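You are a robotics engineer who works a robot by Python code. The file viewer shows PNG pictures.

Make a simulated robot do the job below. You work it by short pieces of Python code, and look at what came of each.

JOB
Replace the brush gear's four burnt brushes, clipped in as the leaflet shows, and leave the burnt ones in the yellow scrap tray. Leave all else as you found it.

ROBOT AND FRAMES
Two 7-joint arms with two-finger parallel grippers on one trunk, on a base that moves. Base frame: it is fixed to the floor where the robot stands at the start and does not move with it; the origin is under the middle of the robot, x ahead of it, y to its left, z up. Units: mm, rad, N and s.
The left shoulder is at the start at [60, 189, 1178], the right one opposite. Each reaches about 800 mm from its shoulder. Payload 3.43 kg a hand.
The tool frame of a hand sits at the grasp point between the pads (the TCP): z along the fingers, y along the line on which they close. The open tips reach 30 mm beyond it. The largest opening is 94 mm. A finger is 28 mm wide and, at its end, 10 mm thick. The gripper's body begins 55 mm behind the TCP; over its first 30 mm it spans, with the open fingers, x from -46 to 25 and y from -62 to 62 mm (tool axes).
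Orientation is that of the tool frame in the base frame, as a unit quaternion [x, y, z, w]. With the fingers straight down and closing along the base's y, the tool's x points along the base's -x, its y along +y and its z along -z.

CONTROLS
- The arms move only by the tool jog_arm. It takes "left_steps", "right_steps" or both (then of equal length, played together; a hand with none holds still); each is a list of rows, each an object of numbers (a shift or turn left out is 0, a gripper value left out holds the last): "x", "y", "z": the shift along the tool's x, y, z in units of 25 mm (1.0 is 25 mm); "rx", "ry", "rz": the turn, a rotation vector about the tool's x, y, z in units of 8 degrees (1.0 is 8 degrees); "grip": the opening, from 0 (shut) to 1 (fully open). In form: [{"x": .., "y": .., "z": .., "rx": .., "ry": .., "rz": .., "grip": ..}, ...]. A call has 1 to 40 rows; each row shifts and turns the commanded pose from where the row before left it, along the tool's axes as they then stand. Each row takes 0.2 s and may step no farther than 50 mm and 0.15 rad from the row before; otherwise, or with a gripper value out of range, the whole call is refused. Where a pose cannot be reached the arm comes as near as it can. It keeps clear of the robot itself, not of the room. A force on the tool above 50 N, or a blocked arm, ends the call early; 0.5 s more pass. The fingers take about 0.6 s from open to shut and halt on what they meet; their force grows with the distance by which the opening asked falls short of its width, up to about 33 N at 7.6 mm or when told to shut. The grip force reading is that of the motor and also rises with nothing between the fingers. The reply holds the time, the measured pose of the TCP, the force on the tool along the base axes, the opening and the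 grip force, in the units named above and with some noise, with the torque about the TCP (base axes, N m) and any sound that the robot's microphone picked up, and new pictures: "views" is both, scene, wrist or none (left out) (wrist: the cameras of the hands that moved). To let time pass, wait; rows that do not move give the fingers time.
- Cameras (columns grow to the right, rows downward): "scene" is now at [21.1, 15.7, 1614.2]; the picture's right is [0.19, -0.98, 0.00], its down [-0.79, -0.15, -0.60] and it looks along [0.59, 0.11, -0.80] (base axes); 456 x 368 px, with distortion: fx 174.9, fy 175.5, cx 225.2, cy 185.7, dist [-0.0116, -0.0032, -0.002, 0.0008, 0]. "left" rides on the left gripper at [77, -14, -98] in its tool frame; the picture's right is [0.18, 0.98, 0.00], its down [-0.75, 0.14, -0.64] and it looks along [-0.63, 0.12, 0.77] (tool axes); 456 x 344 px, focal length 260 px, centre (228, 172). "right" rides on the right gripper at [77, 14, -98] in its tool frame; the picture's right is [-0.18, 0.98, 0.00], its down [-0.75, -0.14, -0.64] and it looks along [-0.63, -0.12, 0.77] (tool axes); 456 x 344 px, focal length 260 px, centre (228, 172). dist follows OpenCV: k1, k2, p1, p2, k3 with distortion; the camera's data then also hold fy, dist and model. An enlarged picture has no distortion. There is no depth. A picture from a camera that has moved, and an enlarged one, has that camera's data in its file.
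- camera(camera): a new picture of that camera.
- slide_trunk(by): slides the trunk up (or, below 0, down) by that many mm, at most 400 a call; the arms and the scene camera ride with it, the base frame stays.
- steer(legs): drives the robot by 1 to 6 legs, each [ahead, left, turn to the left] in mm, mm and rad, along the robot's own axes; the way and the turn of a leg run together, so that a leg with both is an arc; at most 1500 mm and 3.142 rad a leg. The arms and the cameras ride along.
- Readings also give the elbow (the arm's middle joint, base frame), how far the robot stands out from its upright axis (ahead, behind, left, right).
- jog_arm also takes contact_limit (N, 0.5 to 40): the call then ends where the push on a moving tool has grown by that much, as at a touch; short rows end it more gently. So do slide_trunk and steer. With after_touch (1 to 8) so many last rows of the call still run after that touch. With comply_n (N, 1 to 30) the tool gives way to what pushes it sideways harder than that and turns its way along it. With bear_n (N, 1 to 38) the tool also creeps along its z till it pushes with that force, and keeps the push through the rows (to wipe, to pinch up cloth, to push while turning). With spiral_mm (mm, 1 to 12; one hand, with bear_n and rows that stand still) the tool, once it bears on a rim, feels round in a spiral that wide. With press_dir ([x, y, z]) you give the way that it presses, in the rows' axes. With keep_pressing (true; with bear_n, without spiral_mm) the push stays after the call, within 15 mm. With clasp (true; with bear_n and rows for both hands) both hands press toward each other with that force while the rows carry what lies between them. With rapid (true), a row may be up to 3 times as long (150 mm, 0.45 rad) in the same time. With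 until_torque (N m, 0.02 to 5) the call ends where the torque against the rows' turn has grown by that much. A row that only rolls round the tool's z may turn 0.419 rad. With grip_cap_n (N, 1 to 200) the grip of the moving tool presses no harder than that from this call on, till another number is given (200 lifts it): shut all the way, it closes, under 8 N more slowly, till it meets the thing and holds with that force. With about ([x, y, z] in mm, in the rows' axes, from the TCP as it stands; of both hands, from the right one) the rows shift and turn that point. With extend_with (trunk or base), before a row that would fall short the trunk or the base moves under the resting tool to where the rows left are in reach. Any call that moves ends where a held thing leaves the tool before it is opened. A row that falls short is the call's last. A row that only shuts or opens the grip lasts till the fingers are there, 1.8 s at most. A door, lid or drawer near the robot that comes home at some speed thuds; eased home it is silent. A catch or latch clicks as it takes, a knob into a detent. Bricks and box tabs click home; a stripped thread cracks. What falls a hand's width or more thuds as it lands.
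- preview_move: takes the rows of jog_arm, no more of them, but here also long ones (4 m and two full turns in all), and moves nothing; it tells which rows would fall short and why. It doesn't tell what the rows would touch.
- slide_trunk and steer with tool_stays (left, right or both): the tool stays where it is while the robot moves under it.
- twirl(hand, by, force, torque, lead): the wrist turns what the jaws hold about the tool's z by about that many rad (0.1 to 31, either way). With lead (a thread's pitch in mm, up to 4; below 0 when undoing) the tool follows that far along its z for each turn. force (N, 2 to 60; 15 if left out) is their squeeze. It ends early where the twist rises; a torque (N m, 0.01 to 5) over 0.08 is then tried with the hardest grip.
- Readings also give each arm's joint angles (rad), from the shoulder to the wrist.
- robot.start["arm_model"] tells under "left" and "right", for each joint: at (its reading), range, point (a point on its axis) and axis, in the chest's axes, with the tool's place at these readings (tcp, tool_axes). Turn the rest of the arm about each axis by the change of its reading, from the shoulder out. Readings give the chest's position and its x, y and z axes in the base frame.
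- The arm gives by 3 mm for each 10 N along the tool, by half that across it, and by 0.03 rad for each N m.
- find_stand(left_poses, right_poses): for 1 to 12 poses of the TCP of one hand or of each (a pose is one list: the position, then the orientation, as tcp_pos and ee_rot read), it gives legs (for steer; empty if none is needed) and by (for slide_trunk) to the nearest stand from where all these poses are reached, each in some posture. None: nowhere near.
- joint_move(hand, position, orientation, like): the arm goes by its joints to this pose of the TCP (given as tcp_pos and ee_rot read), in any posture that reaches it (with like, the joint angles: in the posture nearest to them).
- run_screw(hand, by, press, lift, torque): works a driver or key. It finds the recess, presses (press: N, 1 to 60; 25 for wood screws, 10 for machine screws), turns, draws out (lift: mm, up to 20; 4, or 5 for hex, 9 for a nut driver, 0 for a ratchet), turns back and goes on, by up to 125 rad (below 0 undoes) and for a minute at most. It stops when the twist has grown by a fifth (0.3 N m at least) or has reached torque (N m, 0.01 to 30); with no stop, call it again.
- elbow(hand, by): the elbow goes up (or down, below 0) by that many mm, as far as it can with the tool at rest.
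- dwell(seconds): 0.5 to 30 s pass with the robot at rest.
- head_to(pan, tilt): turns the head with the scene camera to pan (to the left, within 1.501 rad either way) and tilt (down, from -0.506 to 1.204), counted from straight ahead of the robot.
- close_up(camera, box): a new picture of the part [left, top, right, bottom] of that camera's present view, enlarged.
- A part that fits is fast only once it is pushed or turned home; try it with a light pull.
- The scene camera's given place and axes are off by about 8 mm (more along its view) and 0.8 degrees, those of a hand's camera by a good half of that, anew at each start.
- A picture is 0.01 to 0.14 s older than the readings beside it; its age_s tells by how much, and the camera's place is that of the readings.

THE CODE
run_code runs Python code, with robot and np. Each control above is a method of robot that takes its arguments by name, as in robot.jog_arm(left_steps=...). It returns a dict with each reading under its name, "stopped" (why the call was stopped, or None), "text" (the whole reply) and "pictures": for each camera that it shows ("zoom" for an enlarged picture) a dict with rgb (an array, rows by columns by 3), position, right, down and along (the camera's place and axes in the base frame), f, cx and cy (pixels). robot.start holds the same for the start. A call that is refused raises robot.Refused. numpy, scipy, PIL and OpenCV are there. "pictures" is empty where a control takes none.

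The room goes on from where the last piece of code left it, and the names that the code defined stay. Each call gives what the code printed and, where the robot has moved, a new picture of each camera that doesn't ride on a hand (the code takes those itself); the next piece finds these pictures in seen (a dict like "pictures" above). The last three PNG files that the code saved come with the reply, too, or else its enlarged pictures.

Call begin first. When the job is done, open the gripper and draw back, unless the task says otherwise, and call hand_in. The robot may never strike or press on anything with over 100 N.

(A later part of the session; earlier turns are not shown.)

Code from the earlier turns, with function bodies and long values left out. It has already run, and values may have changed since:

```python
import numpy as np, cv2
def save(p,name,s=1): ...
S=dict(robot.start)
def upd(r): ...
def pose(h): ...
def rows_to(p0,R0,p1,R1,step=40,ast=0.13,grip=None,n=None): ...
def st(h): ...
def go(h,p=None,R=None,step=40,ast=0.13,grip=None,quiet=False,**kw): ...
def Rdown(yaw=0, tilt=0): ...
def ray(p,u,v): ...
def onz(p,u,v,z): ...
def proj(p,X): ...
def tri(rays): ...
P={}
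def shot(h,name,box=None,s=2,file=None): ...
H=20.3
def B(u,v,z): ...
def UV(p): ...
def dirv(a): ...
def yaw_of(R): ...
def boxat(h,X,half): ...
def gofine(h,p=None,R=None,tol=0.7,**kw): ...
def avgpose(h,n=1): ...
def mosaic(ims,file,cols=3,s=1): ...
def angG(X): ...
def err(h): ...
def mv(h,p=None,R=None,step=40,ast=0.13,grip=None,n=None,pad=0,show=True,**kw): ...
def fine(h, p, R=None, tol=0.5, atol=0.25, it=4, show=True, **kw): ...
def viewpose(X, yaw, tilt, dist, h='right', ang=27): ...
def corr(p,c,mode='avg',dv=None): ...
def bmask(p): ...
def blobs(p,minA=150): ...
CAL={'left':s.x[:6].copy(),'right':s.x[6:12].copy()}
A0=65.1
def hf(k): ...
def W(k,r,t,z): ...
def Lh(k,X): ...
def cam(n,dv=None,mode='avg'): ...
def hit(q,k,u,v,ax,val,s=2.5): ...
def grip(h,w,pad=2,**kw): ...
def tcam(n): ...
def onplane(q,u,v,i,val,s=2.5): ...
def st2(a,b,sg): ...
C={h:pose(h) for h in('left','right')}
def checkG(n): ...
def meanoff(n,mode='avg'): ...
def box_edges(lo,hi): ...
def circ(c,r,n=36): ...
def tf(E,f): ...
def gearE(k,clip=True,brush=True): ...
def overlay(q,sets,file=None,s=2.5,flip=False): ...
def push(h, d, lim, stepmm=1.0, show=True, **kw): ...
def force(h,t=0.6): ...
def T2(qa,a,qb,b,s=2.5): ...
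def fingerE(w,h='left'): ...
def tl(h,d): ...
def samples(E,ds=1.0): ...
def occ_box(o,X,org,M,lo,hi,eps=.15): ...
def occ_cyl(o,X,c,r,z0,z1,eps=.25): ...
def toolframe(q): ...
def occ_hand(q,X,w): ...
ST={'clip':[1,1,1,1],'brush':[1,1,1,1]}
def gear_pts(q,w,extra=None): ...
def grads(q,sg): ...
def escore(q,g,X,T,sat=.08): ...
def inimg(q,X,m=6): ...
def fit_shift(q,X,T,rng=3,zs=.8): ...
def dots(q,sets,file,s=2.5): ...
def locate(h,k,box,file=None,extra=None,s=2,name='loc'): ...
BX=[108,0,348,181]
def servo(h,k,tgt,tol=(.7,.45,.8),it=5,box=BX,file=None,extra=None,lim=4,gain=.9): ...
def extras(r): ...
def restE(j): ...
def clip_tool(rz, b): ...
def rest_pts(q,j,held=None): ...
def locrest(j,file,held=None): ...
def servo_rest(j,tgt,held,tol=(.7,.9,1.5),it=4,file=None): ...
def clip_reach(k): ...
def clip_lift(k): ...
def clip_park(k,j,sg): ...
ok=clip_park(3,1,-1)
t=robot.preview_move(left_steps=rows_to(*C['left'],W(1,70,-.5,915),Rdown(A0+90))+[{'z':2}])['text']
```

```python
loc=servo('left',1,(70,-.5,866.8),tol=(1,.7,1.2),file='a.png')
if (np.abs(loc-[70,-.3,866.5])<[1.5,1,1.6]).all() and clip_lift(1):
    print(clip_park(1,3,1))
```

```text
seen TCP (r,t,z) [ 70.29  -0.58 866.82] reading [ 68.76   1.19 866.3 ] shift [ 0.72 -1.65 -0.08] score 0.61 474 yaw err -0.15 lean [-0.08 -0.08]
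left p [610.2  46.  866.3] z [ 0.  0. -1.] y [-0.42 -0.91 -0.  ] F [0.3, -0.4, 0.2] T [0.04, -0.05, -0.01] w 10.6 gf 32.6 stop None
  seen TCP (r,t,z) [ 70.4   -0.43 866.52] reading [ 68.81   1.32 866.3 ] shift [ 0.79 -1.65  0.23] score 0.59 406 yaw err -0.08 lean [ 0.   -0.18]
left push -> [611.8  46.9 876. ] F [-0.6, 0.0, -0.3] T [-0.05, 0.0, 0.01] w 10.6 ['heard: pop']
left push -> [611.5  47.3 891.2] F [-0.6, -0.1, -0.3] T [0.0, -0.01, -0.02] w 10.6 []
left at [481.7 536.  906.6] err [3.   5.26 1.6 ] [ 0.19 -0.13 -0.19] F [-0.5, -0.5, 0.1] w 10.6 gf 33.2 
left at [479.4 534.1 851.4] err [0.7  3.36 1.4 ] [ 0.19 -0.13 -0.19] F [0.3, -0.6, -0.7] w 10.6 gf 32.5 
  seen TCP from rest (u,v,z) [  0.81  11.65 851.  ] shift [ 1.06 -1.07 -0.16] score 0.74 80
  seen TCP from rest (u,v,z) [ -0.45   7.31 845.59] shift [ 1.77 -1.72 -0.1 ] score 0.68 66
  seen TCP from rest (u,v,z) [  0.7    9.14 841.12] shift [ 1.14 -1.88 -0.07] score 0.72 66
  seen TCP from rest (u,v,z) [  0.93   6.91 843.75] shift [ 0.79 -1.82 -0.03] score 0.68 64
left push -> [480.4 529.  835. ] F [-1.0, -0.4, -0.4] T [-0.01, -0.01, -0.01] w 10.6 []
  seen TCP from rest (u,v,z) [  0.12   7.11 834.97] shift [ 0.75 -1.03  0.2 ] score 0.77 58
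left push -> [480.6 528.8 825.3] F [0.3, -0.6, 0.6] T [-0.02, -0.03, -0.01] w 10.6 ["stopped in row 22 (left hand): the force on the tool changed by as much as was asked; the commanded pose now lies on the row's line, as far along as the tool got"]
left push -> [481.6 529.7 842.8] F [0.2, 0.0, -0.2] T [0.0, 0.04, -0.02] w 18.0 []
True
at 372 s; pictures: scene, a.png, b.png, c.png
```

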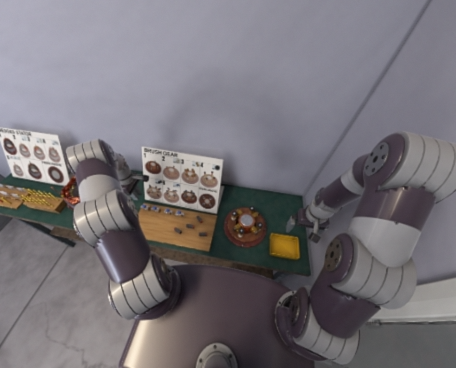

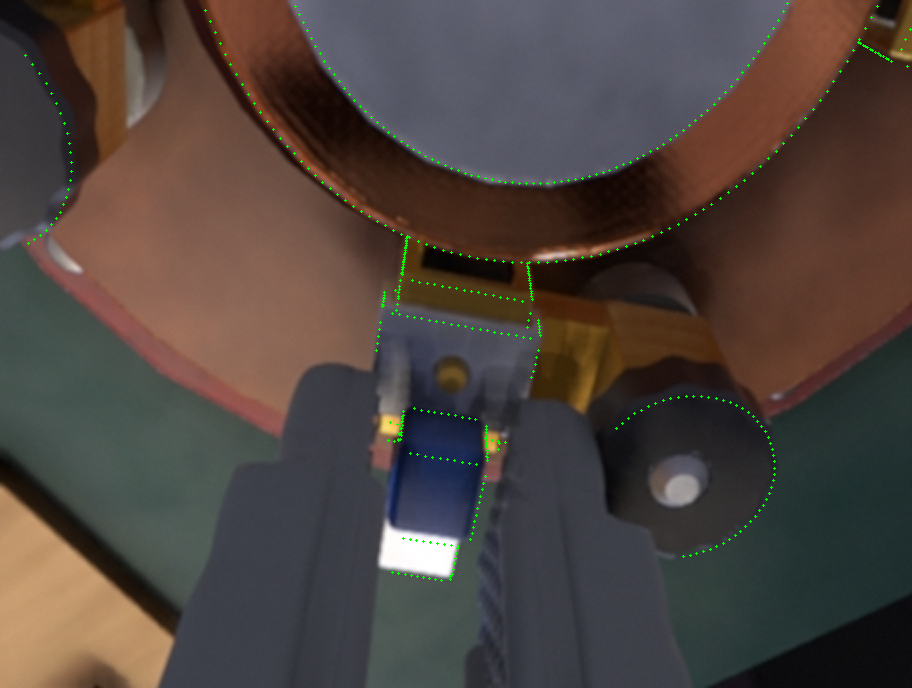

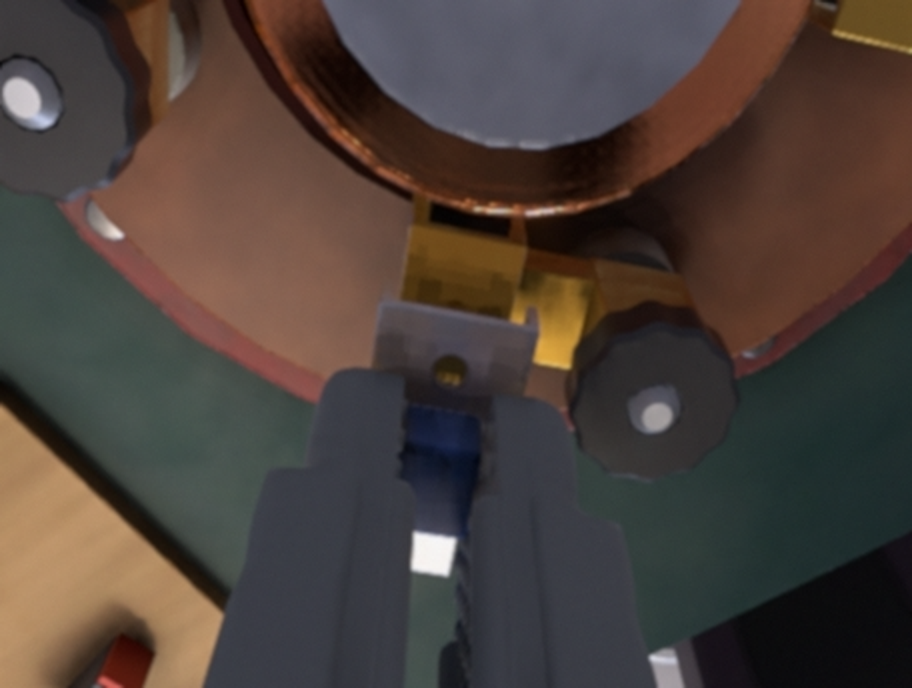

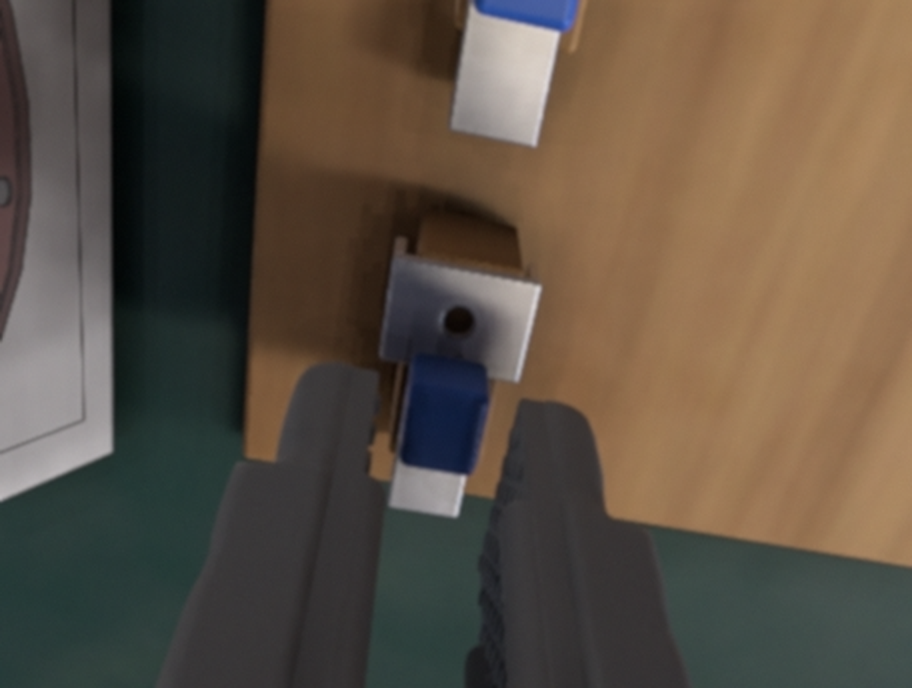

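```python
mv('left',B(530,290,980),Rdown(H+20),show=False)
qa,qb=corr(P['r1'],CAL['right']),corr(P['r2'],CAL['right'])
for a,b in[((407,373),(268,177)),((347,282),(318,38)),((300,420),(65,78))]: print(T2(qa,a,qb,b,s=2))
k=1
grip('right',19)
mv('right',B(580,-300,950),Rdown(H+60),show=False)
mv('right',W(k,86.5,0,900),Rdown(A0+90*k),step=30); print(S['right_joint angles'])
mv('right',W(k,86.5,0,868),step=15,pad=2)
loc,q=locate('right',k,BX,'a.png',s=2.5)
```

```text
(array([ 607.83, -347.22,  793.79]), 0.52)
(array([ 515.97, -348.89,  762.33]), 1.19)
(array([ 605.56, -475.43,  794.32]), 0.48)
right at [590.   55.6 897.8] err [-4.71  0.95 -2.2 ] [-0.   -0.   -0.06] F [-0.4, -0.2, 0.1] w 18.9 gf 0.1 
[-0.595, 0.792, 0.159, 1.908, 0.0, 0.279, -1.761]
right at [592.3  56.1 866. ] err [-2.41  1.45 -2.  ] [-0.   -0.   -0.17] F [-0.5, -0.2, -1.0] w 18.9 gf 0.1 
  seen TCP (r,t,z) [ 91.51  -0.32 865.88] reading [ 89.3  -0.3 866. ] shift [ 1.96 -0.44 -0.31] score 0.57 310 yaw err -0.17 lean [0.07 0.02]
at 381 s; pictures: scene, a.png
```

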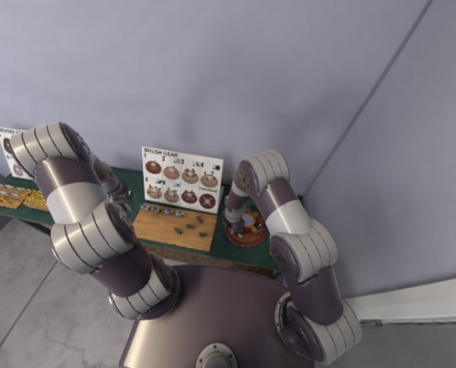

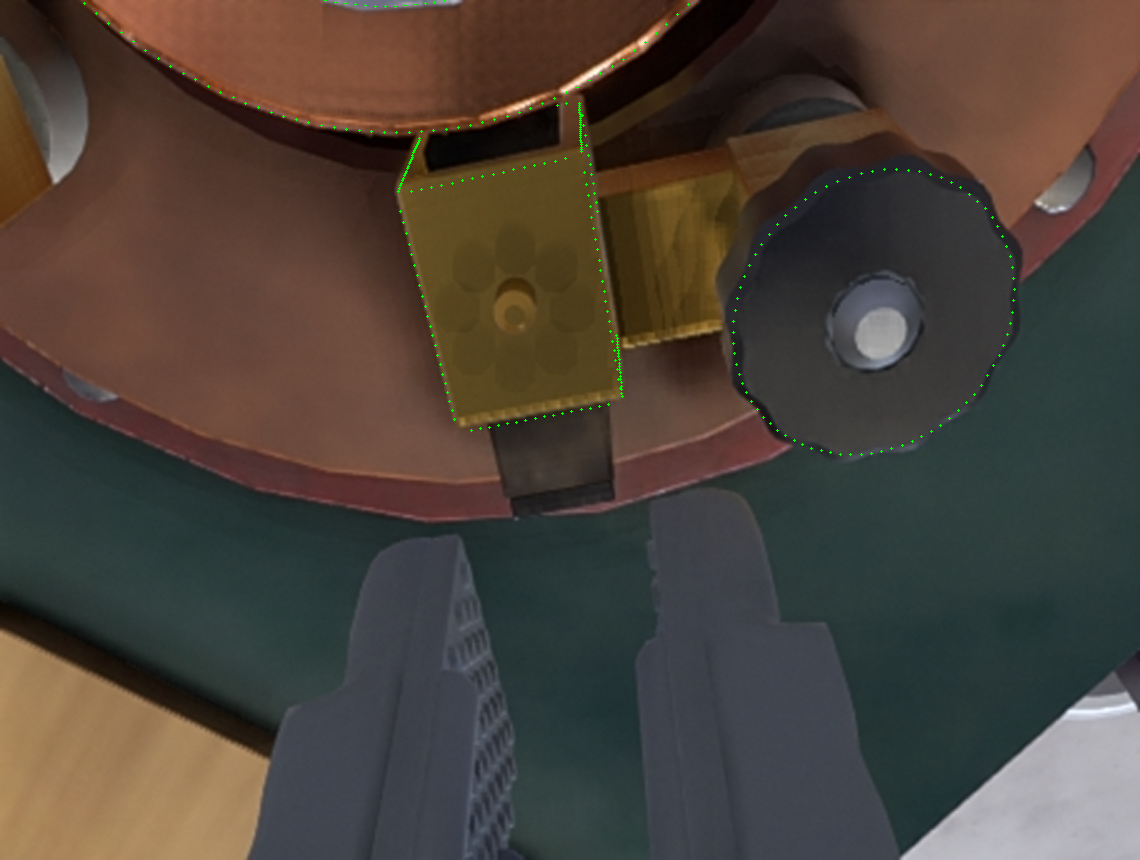

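```python
servo('right',k,(87,0,865))
r=push('right',[0,0,-21],4); upd(robot.dwell(seconds=.5))
loc=servo('right',k,(86.5,0,843.5),file='a.png',tol=(.7,.35,.8))
```

```text
seen TCP (r,t,z) [ 91.54  -0.35 865.68] reading [ 89.3  -0.3 866. ] shift [ 1.98 -0.48 -0.1 ] score 0.56 310 yaw err -0.17 lean [0.07 0.02]
  seen TCP (r,t,z) [ 88.06   0.05 866.12] reading [ 86.33   0.64 866.  ] shift [ 1.04 -1.5  -0.01] score 0.59 333 yaw err -0.20 lean [ 0.04 -0.03]
  seen TCP (r,t,z) [ 87.05   0.45 865.51] reading [ 85.82   0.07 864.9 ] shift [ 0.99 -1.03 -0.6 ] score 0.59 337 yaw err -0.18 lean [0.05 0.01]
  seen TCP (r,t,z) [ 87.39  -0.46 865.07] reading [ 86.43  -0.53 863.2 ] shift [ 0.92 -0.33 -1.35] score 0.61 334 yaw err -0.18 lean [ 0.06 -0.01]
  seen TCP (r,t,z) [ 86.92  -1.1  863.09] reading [ 84.81  -0.62 863.1 ] shift [ 1.02 -1.5   0.23] score 0.60 338 yaw err -0.22 lean [0.03 0.03]
right push -> [593.9  53.5 842.8] F [-0.1, 0.3, 0.3] T [0.01, -0.01, 0.0] w 18.9 []
  seen TCP (r,t,z) [ 87.58   0.58 842.31] reading [ 86.79   1.29 843.  ] shift [ 0.39 -1.17  0.99] score 0.59 331 yaw err -0.21 lean [-0. -0.]
  seen TCP (r,t,z) [ 85.82  -0.   843.67] reading [ 84.92   0.09 845.5 ] shift [ 0.48 -0.65  1.13] score 0.62 334 yaw err -0.24 lean [0.08 0.01]
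at 393 s; pictures: scene, a.png
```

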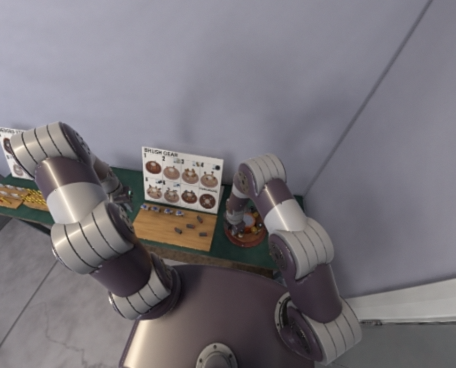

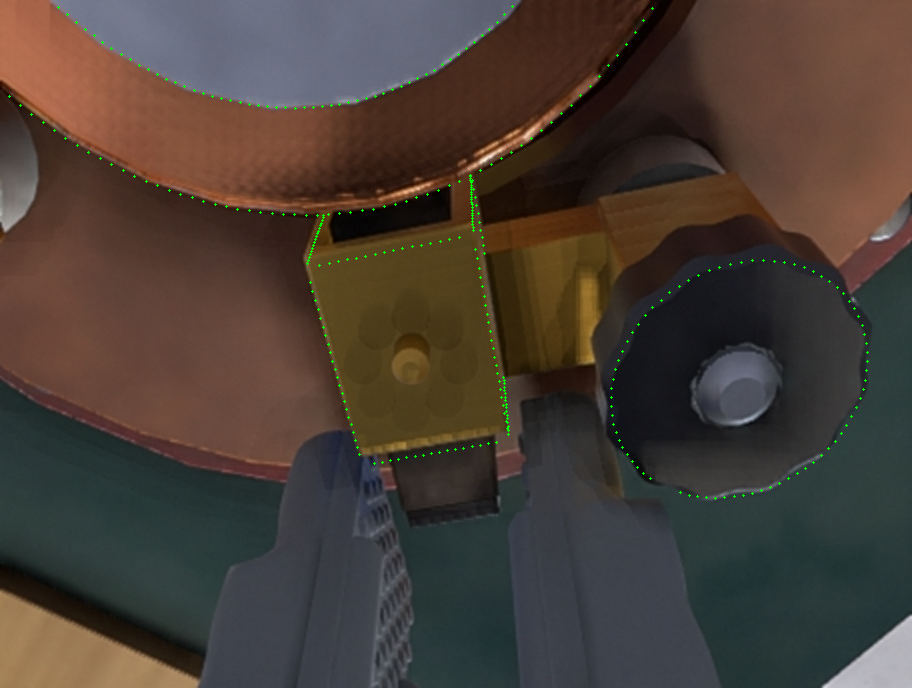

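```python
r=grip('right',0,pad=3); st('right'); print(extras(r))
loc,q=locate('right',k,BX,name='bseat1'); BREF={k:loc}
for i in range(5):
    r=push('right',hf(k)@[7.5,0,0],20,stepmm=.75); F=force('right'); print('    F(r,t,z)',F@hf(k))
    if r['stopped']: break
loc,q=locate('right',k,BX,'a.png',s=2.5,name='bout1')
```

```text
right p [596.9  53.5 843.9] z [-0. -0. -1.] y [-0.42 -0.91  0.  ] F [-1.1, 0.2, -0.3] T [0.05, 0.04, 0.03] w 11.6 gf 33.6 stop None
[]
  seen TCP (r,t,z) [ 85.65   0.21 843.53] reading [ 84.03   0.12 843.9 ] shift [ 1.31 -0.88  0.46] score 0.61 341 yaw err -0.18 lean [0.06 0.05]
right push -> [589.4  56.3 843.8] F [1.7, -0.6, -3.0] T [0.05, 0.05, -0.04] w 11.6 []
    F(r,t,z) [-1.05 -0.6  -2.7 ]
right push -> [582.8  59.5 842.9] F [-0.6, -1.3, -0.2] T [-0.01, 0.0, 0.0] w 11.6 []
    F(r,t,z) [-0.39  0.59  0.3 ]
right push -> [578.8  63.4 844.3] F [-0.9, -1.3, 1.2] T [0.01, 0.01, -0.07] w 11.6 []
    F(r,t,z) [0.16 0.85 0.9 ]
right push -> [570.9  64.8 844.1] F [0.5, -0.3, 0.0] T [0.01, 0.01, -0.03] w 11.6 []
    F(r,t,z) [ 0.48 -0.33 -0.8 ]
right push -> [565.8  69.2 844.4] F [-0.1, 0.0, 0.6] T [-0.01, 0.01, 0.03] w 11.6 []
    F(r,t,z) [-0.84  0.38  0.1 ]
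  seen TCP (r,t,z) [121.13  -0.54 843.12] reading [118.76  -1.07 844.3 ] shift [ 1.74 -0.39  0.54] score 0.71 94 yaw err -0.18 lean [0.04 0.07]
at 410 s; pictures: scene, a.png
```

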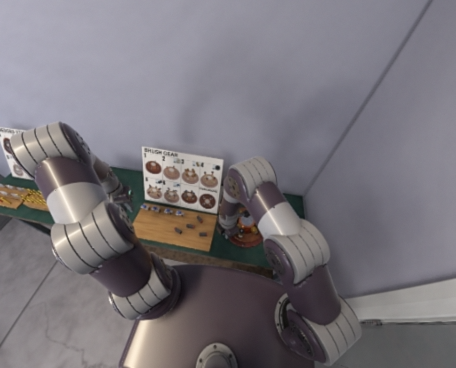

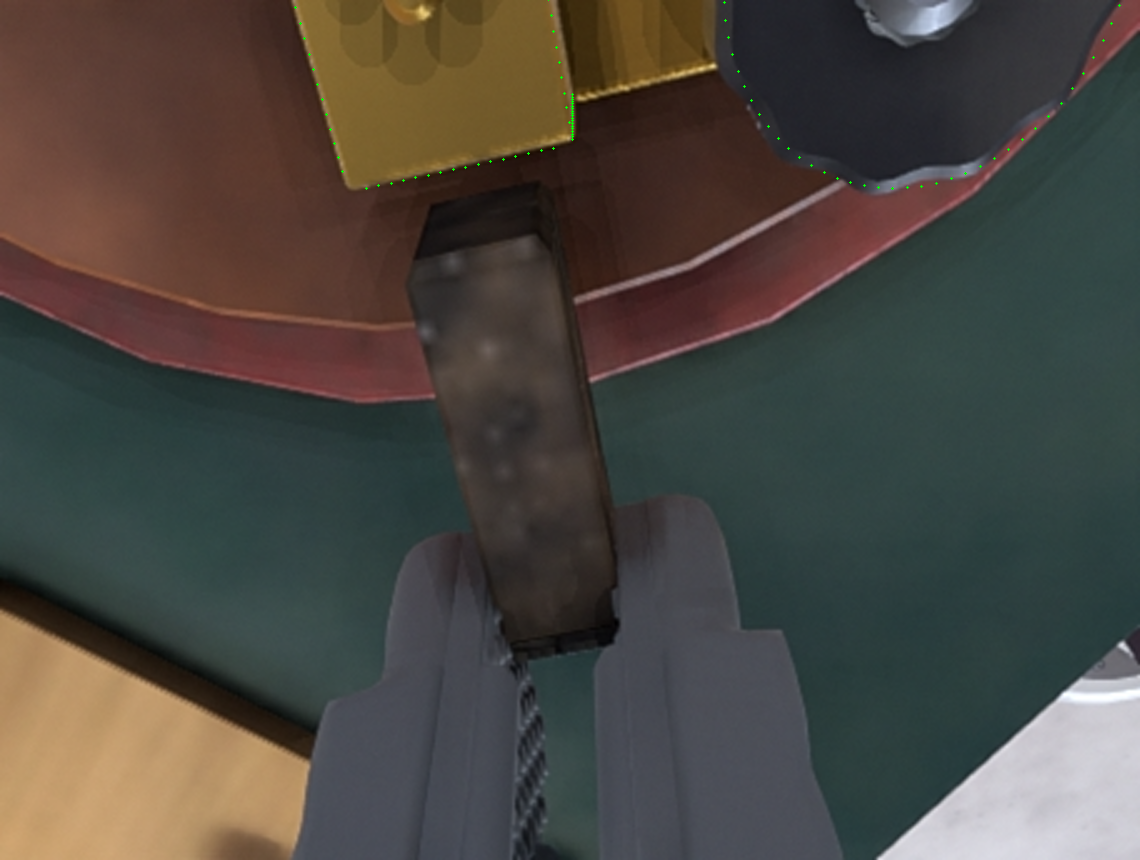

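```python
ST['brush'][k]=0
mv('right',C['right'][0]+[0,0,115],step=25,show=False)
def trunk(by):
    r=upd(robot.slide_trunk(by=by)); upd(robot.dwell(seconds=.5))
    for h in C: C[h]=(C[h][0]+[0,0,by],C[h][1]); 
    print('trunk',S['chest position'],r['stopped'],err('left')[0],err('right')[0])
trunk(-50)
mv('right',B(585,-300,910),Rdown(H+65),step=30,show=False)
mv('right',B(575,-408,880),Rdown(H),step=25,pad=2); print(S['right_joint angles'])
shot('right','tray',file='a.png');
```

```text
trunk [251.2, -88.0, 1130.3] None [ 0.93 -0.26  0.3 ] [-1.73  2.11 -1.4 ]
right at [ 678.8 -182.1  879.5] err [-2.04  1.07 -0.5 ] [-0.07 -0.25 -0.15] F [0.2, 0.4, 0.2] w 11.6 gf 33.1 
[0.145, 0.56, 0.286, 2.105, -0.01, 0.183, -0.136]
at 418 s; pictures: scene, a.png
```

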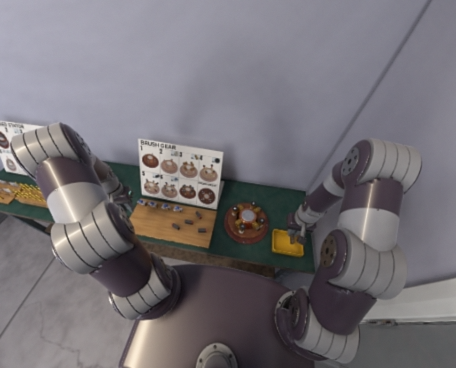

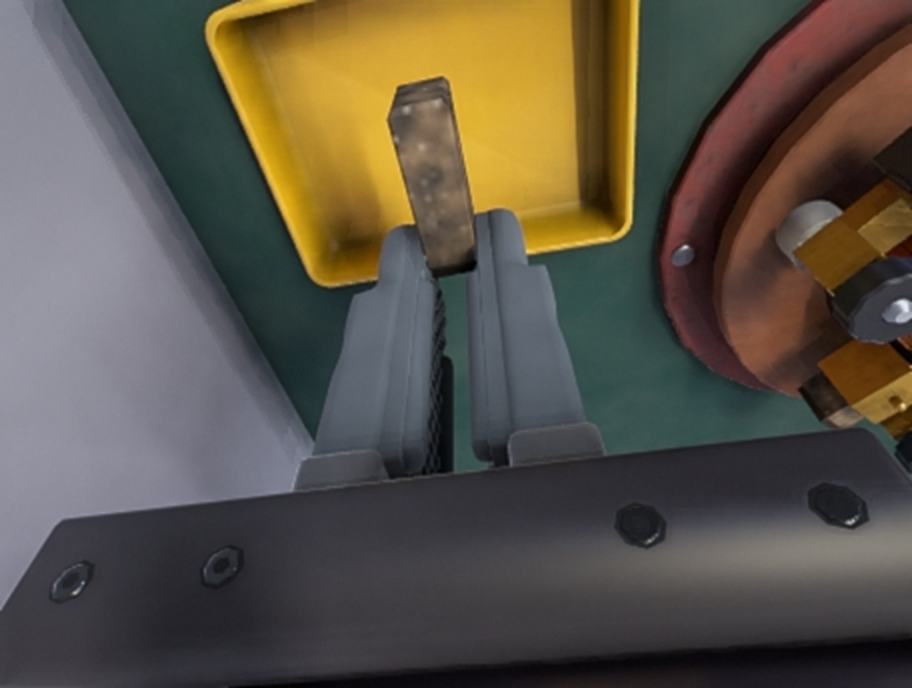

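```python
q=cam('tray')
for z in(788,793):
    print([UV(onz(q,u/2,v/2,z))[:2] for u,v in[(205,15),(315,290),(632,238),(640,0)]])
print('floor',[UV(onz(q,u/2,v/2,766))[:2] for u,v in[(330,243),(588,205),(255,45),(573,10)]])
print('wall',[UV(onz(q,u/2,v/2,763))[:2] for u,v in[(70,10),(315,440)]])
```

```text
[array([ 510.59, -473.58]), array([ 613.43, -477.01]), array([ 613.43, -342.84]), array([ 531.75, -342.57])]
[array([ 510.3 , -471.42]), array([ 610.39, -474.76]), array([ 610.39, -344.17]), array([ 530.89, -343.91])]
floor [array([ 603.78, -471.03]), array([ 607.08, -355.93]), array([ 523.59, -470.16]), array([ 534.16, -359.  ])]
wall [array([ 501.88, -529.61]), array([ 737.14, -529.46])]
at 418 s; pictures: none, as the robot has not moved
```

```python
SLOTS=[(568,-442),(568,-396),(581,-419),(581,-373)]
def scrap(i,file='c.png'):
    u,v=SLOTS[i]
    mv('right',B(u,v,880),Rdown(H),step=25,show=False)
    mv('right',B(u,v,832),step=15,pad=2,show=False)
    e=B(u,v,832)-pose('right')[0]; e[2]=0; push('right',e,4,show=False)
    r=push('right',[0,0,-22],3,stepmm=1.2)
    if not r['stopped']: r=push('right',[0,0,-16],2.5,stepmm=.6)
    z=pose('right')[0][2]
    if not r['stopped'] or z>806: shot('right','g',file=file); return False
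    r=grip('right',18,pad=3); print(extras(r))
    push('right',[0,0,25],5,stepmm=2.5,show=False); mv('right',C['right'][0]+[0,0,55],show=False,pad=1)
    shot('right','g',file=file); return True
print(scrap(0))
```

```text
right push -> [ 686.8 -217.1  809.8] F [1.4, 0.4, 0.1] T [0.05, -0.02, 0.0] w 11.6 []
right push -> [ 687.9 -216.1  800.1] F [0.1, -0.1, -0.7] T [0.0, -0.02, -0.03] w 11.6 ["stopped in row 17 (right hand): the force on the tool changed by as much as was asked; the commanded pose now lies on the row's line, as far along as the tool got"]
[]
True
at 433 s; pictures: scene, c.png
```

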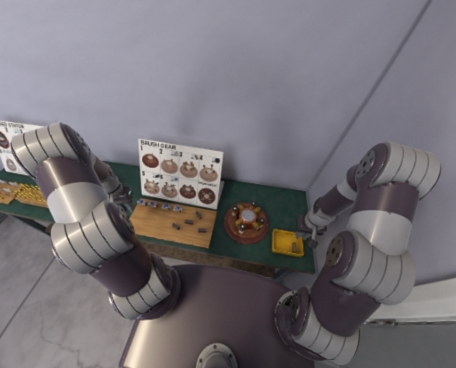

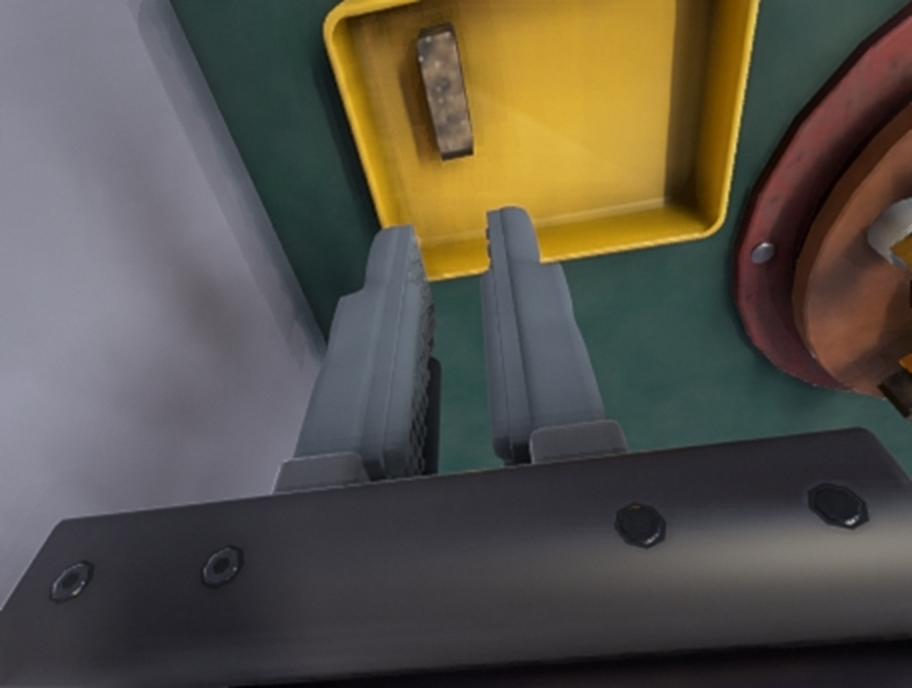

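```python
def okpath(h,wps):
    p,R=C[h]; rows=[]
    for p1,R1 in wps:
        rows+=rows_to(p,R,np.array(p1,float),R1,step=100,ast=.3); p,R=np.array(p1,float),R1
    t=robot.preview_move(**{h+'_steps':rows[:40]})['text']
    if 'every row' not in t: print(t)
    return 'every row' in t
def brush_out(k):
    R=Rdown(A0+90*k)
    if not okpath('right',[(W(k,87,0,900),R),(W(k,86,0,843),R),(W(k,125,0,843),R),(W(k,125,0,900),R)]): return False
    mv('right',W(k,87,0,900),R,step=30); print(S['right_joint angles'])
    mv('right',W(k,87,0,872),step=15,pad=2,show=False)
    servo('right',k,(87.5,0,868),tol=(1.2,.9,2),it=3)
    r=push('right',[0,0,-24],4); upd(robot.dwell(seconds=.5))
    if r['stopped']: locate('right',k,BX,'a.png'); return False
    loc=servo('right',k,(86.3,0,843.5),file='a.png',tol=(1,.45,1))
    if not (np.abs(loc-[86.3,0,843.5])<[1.6,1,1.6]).all(): return False
    grip('right',0,pad=3); st('right')
    BREF[k],q=locate('right',k,BX,name=f'bseat{k}')
    r=push('right',hf(k)@[37,0,0],15,stepmm=1)
    shot('right',f'bout{k}',box=BX,file='b.png')
    if r['stopped']: return False
    ST['brush'][k]=0
    mv('right',C['right'][0]+[0,0,60],step=20,show=False); return True
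mv('right',C['right'][0]+[0,0,25],show=False)
if brush_out(2): print(scrap(1))
```

```text
right at [634.7 -59.2 900.4] err [-1.84  1.48  0.4 ] [-0.41  0.01  0.09] F [1.1, 0.3, -1.4] w 17.3 gf 0.1 
[-0.265, 0.487, 0.325, 2.049, -0.01, 0.283, 2.632]
  seen TCP (r,t,z) [ 91.    -0.34 871.05] reading [ 88.44  -0.92 870.5 ] shift [1.19 1.86 0.23] score 0.62 308 yaw err 0.07 lean [0.31 0.  ]
  seen TCP (r,t,z) [ 86.9   -1.11 868.45] reading [ 85.75  -1.07 869.1 ] shift [0.04 1.28 0.93] score 0.65 337 yaw err 0.15 lean [ 0.3  -0.04]
  seen TCP (r,t,z) [ 86.4    0.05 868.02] reading [ 84.69  -0.45 867.9 ] shift [ 1.    1.29 -0.14] score 0.65 338 yaw err 0.23 lean [0.31 0.02]
right push -> [637.8 -59.3 845.3] F [-0.6, -0.2, -0.8] T [0.01, 0.03, 0.02] w 17.3 []
  seen TCP (r,t,z) [ 86.68   0.61 843.98] reading [ 85.3    0.38 845.3 ] shift [0.38 1.27 0.96] score 0.64 335 yaw err 0.19 lean [0.23 0.06]
  seen TCP (r,t,z) [ 86.93  -1.   844.94] reading [ 86.19   0.35 844.3 ] shift [ 2.24 -0.12 -0.77] score 0.66 330 yaw err 0.17 lean [0.27 0.02]
  seen TCP (r,t,z) [ 86.02  -0.17 841.98] reading [ 84.27   0.23 842.  ] shift [1.01 0.83 0.68] score 0.65 335 yaw err 0.17 lean [ 0.24 -0.  ]
  seen TCP (r,t,z) [ 85.24  -0.33 844.09] reading [ 82.74  -0.04 844.1 ] shift [1.69 1.01 0.42] score 0.64 335 yaw err 0.12 lean [0.29 0.02]
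  seen TCP (r,t,z) [ 85.61   0.04 843.8 ] reading [ 83.2   0.4 843.8] shift [0.29 1.71 0.68] score 0.65 339 yaw err 0.18 lean [0.26 0.  ]
right p [637.1 -58.4 844.4] z [-0.   -0.01 -1.  ] y [ 0.91 -0.43  0.  ] F [0.5, 0.8, -0.3] T [-0.01, 0.04, 0.03] w 11.7 gf 33.2 stop None
  seen TCP (r,t,z) [ 85.66   0.07 845.89] reading [ 84.69  -0.45 844.4 ] shift [ 0.15  0.75 -0.77] score 0.66 338 yaw err -0.28 lean [0.41 0.11]
right push -> [622.9 -92.4 845. ] F [0.2, 0.3, 0.5] T [-0.01, 0.0, 0.01] w 11.7 []
right push -> [ 669.5 -174.4  810.4] F [0.0, -0.2, 0.4] T [0.01, 0.01, 0.02] w 11.7 []
right push -> [ 671.  -174.6  799.8] F [0.5, 0.3, 1.3] T [0.02, 0.04, 0.01] w 11.7 ["stopped in row 17 (right hand): the force on the tool changed by as much as was asked; the commanded pose now lies on the row's line, as far along as the tool got"]
[]
True
at 481 s; pictures: scene, a.png, b.png, c.png
```

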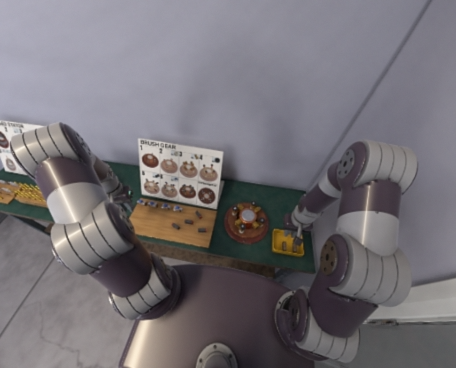

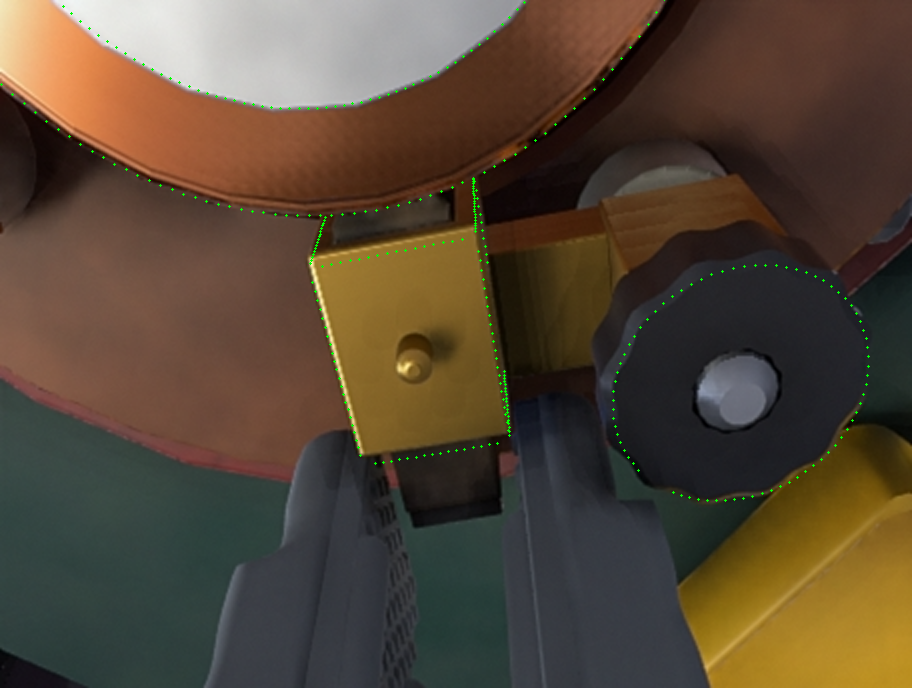

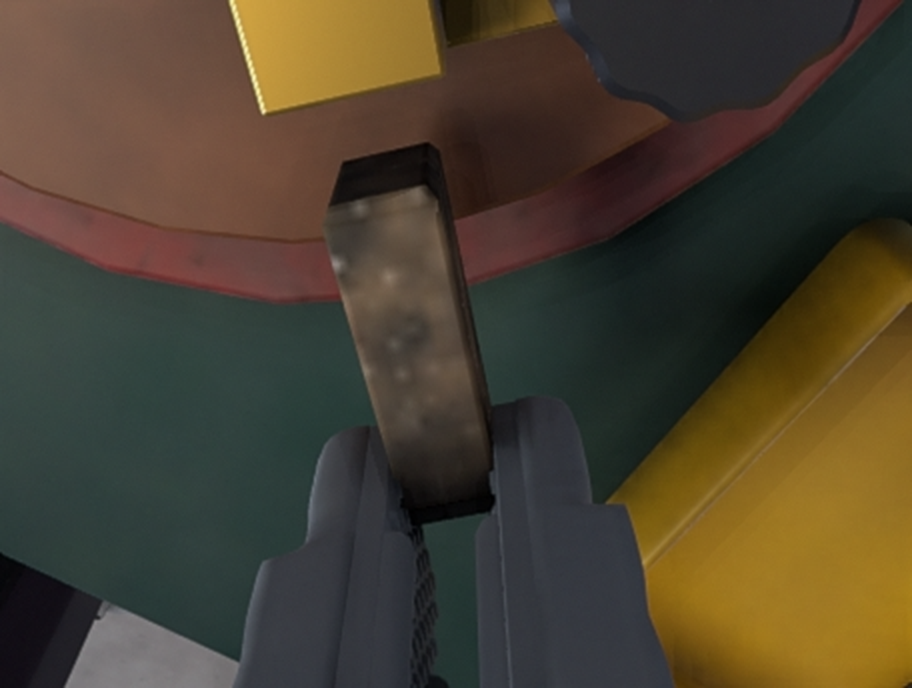

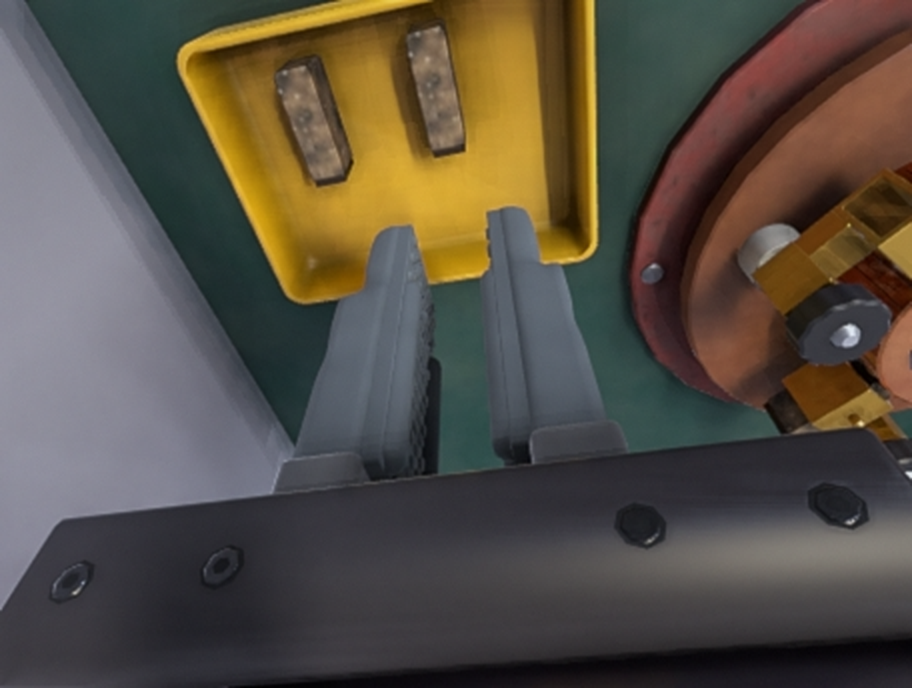

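```python
mv('right',C['right'][0]+[0,0,25],show=False)
if brush_out(3): print(scrap(2))
```

```text
right at [750.1 -15.5 900.5] err [-1.98  2.9   0.5 ] [-0.14 -0.09 -0.28] F [-1.4, -0.6, 0.6] w 17.3 gf 0.1 
[-0.197, 0.749, 0.208, 1.574, -0.005, 0.609, 0.99]
  seen TCP (r,t,z) [ 85.56   0.26 869.9 ] reading [ 84.61   0.21 871.1 ] shift [-0.82  0.37  0.53] score 0.71 336 yaw err -0.20 lean [ 0.2  -0.08]
  seen TCP (r,t,z) [ 88.48  -0.17 868.23] reading [ 86.62   0.15 868.4 ] shift [-0.88  0.95  0.18] score 0.72 324 yaw err -0.19 lean [ 0.22 -0.11]
right push -> [750.9 -18.6 846.3] F [0.2, -0.6, 0.1] T [0.04, 0.02, 0.02] w 17.3 []
  seen TCP (r,t,z) [ 87.79  -1.05 845.02] reading [ 86.   -0.9 846.3] shift [-1.14  0.89  0.79] score 0.66 334 yaw err -0.16 lean [ 0.19 -0.09]
  seen TCP (r,t,z) [ 87.45   0.53 844.3 ] reading [ 86.34  -0.2  844.3 ] shift [-1.25  0.53  0.33] score 0.66 332 yaw err -0.19 lean [ 0.2  -0.09]
  seen TCP (r,t,z) [ 86.11   0.15 843.38] reading [ 84.47   0.04 843.5 ] shift [-1.53  0.61  0.3 ] score 0.65 337 yaw err -0.19 lean [ 0.21 -0.04]
right p [750.1 -17.5 843.6] z [ 0. -0. -1.] y [ 0.42  0.91 -0.  ] F [0.6, 0.6, -0.3] T [-0.02, -0.04, -0.01] w 11.5 gf 33.3 stop None
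  seen TCP (r,t,z) [ 86.42   0.18 843.55] reading [ 84.82  -0.02 843.6 ] shift [-1.55  0.56  0.24] score 0.65 338 yaw err -0.21 lean [ 0.21 -0.07]
right push -> [784.1 -33.9 845.6] F [-0.8, -0.2, -0.2] T [0.01, 0.04, -0.01] w 11.5 []
right push -> [ 690.7 -192.4  810.5] F [-0.5, 0.3, -0.6] T [0.0, 0.01, -0.01] w 11.5 []
right push -> [ 691.  -192.1  800.7] F [0.3, -0.1, -0.7] T [-0.01, 0.02, -0.04] w 11.5 ["stopped in row 21 (right hand): the force on the tool changed by as much as was asked; the commanded pose now lies on the row's line, as far along as the tool got"]
[]
True
at 523 s; pictures: scene, a.png, b.png, c.png
```

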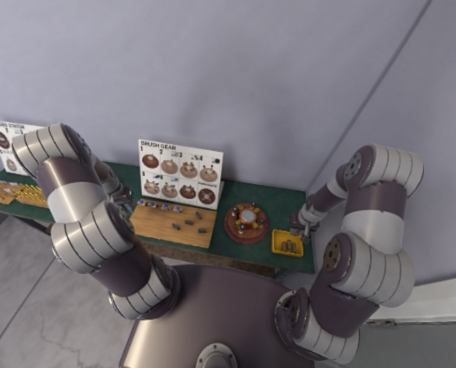

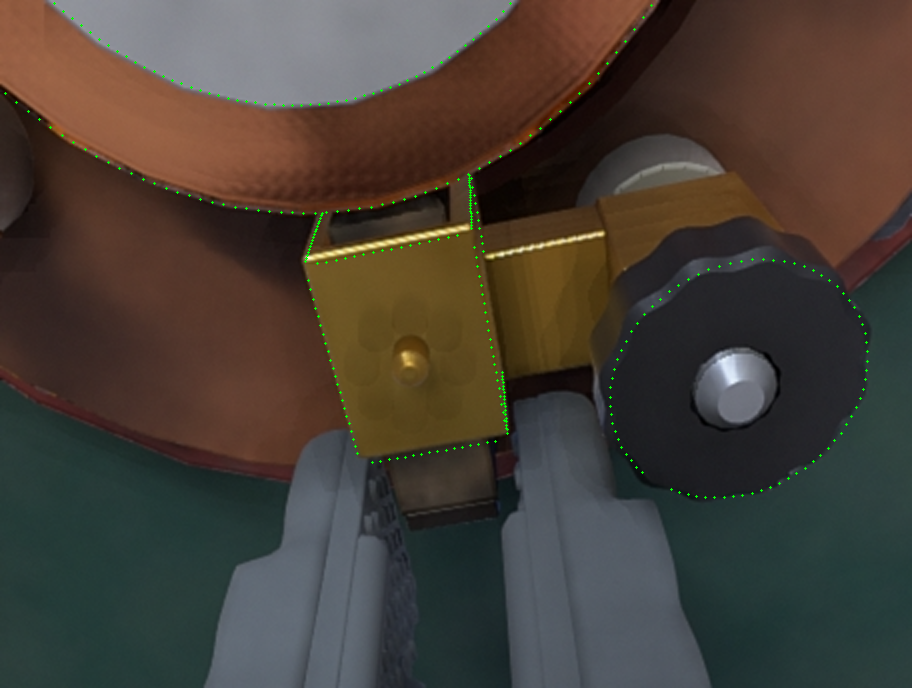

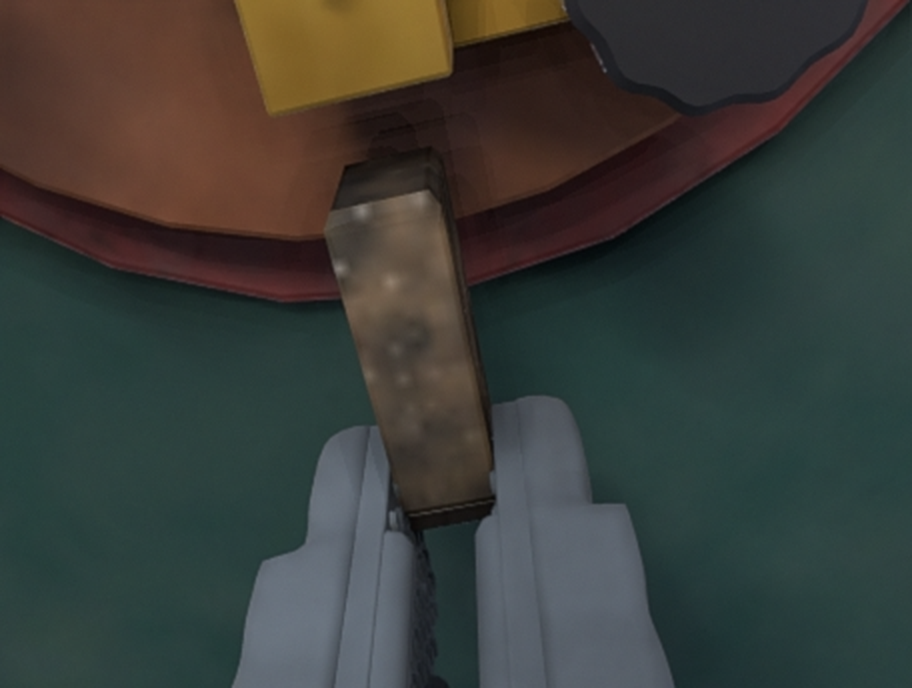

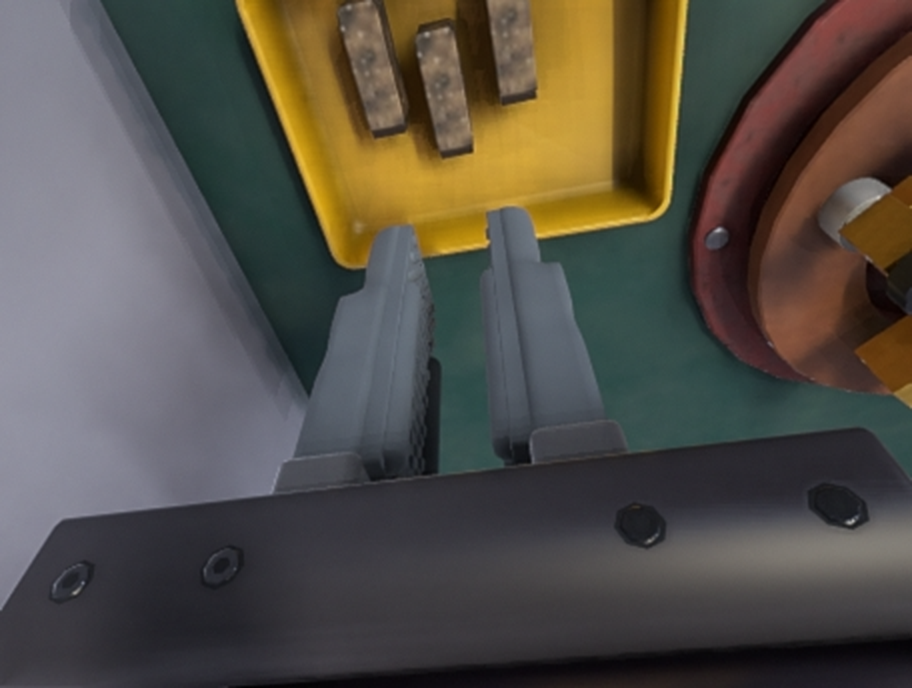

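```python
mv('right',C['right'][0]+[0,0,30],show=False)
if brush_out(0):
    mv('right',B(581,-373,910),Rdown(H),step=30,show=False)
    print(scrap(3))
```

```text
right at [710.7  98.3 898. ] err [ 0.9   1.16 -2.  ] [-0.17 -0.38  0.09] F [0.4, 0.2, -0.6] w 17.2 gf 0.1 
[-0.449, 0.864, 0.195, 1.361, -0.01, 0.717, -0.33]
  seen TCP (r,t,z) [ 89.67   1.12 869.62] reading [ 87.82   1.93 869.2 ] shift [-1.96 -1.49  0.57] score 0.67 320 yaw err 0.02 lean [-0.07 -0.51]
  seen TCP (r,t,z) [ 87.07  -0.97 867.53] reading [ 85.07  -0.46 866.8 ] shift [-1.31 -1.28 -0.03] score 0.67 335 yaw err 0.08 lean [-0.03 -0.5 ]
  seen TCP (r,t,z) [ 87.73   1.03 869.56] reading [ 85.86   0.46 868.5 ] shift [-0.38 -1.77 -1.38] score 0.68 333 yaw err 0.06 lean [ 0.04 -0.48]
right push -> [709.3  96.2 843.8] F [-0.5, 0.0, 0.3] T [0.0, 0.0, -0.01] w 17.2 []
  seen TCP (r,t,z) [ 86.66   1.09 843.86] reading [ 85.98   0.19 843.9 ] shift [ 0.66 -1.37 -0.09] score 0.67 335 yaw err 0.04 lean [-0.01 -0.49]
  seen TCP (r,t,z) [ 86.76  -0.63 843.9 ] reading [ 85.2  -0.5 843.3] shift [-0.55 -0.77 -0.1 ] score 0.67 336 yaw err 0.03 lean [-0.06 -0.5 ]
  seen TCP (r,t,z) [ 86.77  -0.62 843.85] reading [ 85.2  -0.5 843.3] shift [-0.55 -0.79 -0.05] score 0.67 336 yaw err 0.04 lean [-0.06 -0.5 ]
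  seen TCP (r,t,z) [ 86.33   0.54 844.13] reading [ 84.7    0.81 843.5 ] shift [-0.61 -0.72 -0.46] score 0.68 332 yaw err 0.04 lean [ 0.01 -0.53]
  seen TCP (r,t,z) [ 86.65   0.7  842.36] reading [ 85.3    1.19 842.5 ] shift [-0.71 -0.86 -0.32] score 0.67 332 yaw err 0.05 lean [-0.03 -0.49]
right p [708.5  95.8 842.5] z [ 0. -0. -1.] y [-0.91  0.42 -0.  ] F [-0.2, -0.1, 0.4] T [0.04, -0.01, -0.02] w 11.5 gf 32.7 stop None
  seen TCP (r,t,z) [ 86.54  -0.5  842.  ] reading [ 85.23   0.61 842.5 ] shift [-1.39 -0.59  0.46] score 0.65 336 yaw err -0.05 lean [ 0.04 -0.21]
right push -> [725.3 129.8 845.4] F [-0.5, 0.2, 0.1] T [0.04, 0.0, -0.01] w 11.5 []
right push -> [ 675.4 -147.7  806. ] F [-0.4, -0.8, 0.3] T [0.0, 0.02, 0.03] w 11.5 []
right push -> [ 675.5 -148.3  798.1] F [1.1, 0.4, 1.4] T [-0.01, -0.01, -0.01] w 11.5 ["stopped in row 16 (right hand): the force on the tool changed by as much as was asked; the commanded pose now lies on the row's line, as far along as the tool got"]
[]
True
at 569 s; pictures: scene, a.png, b.png, c.png
```

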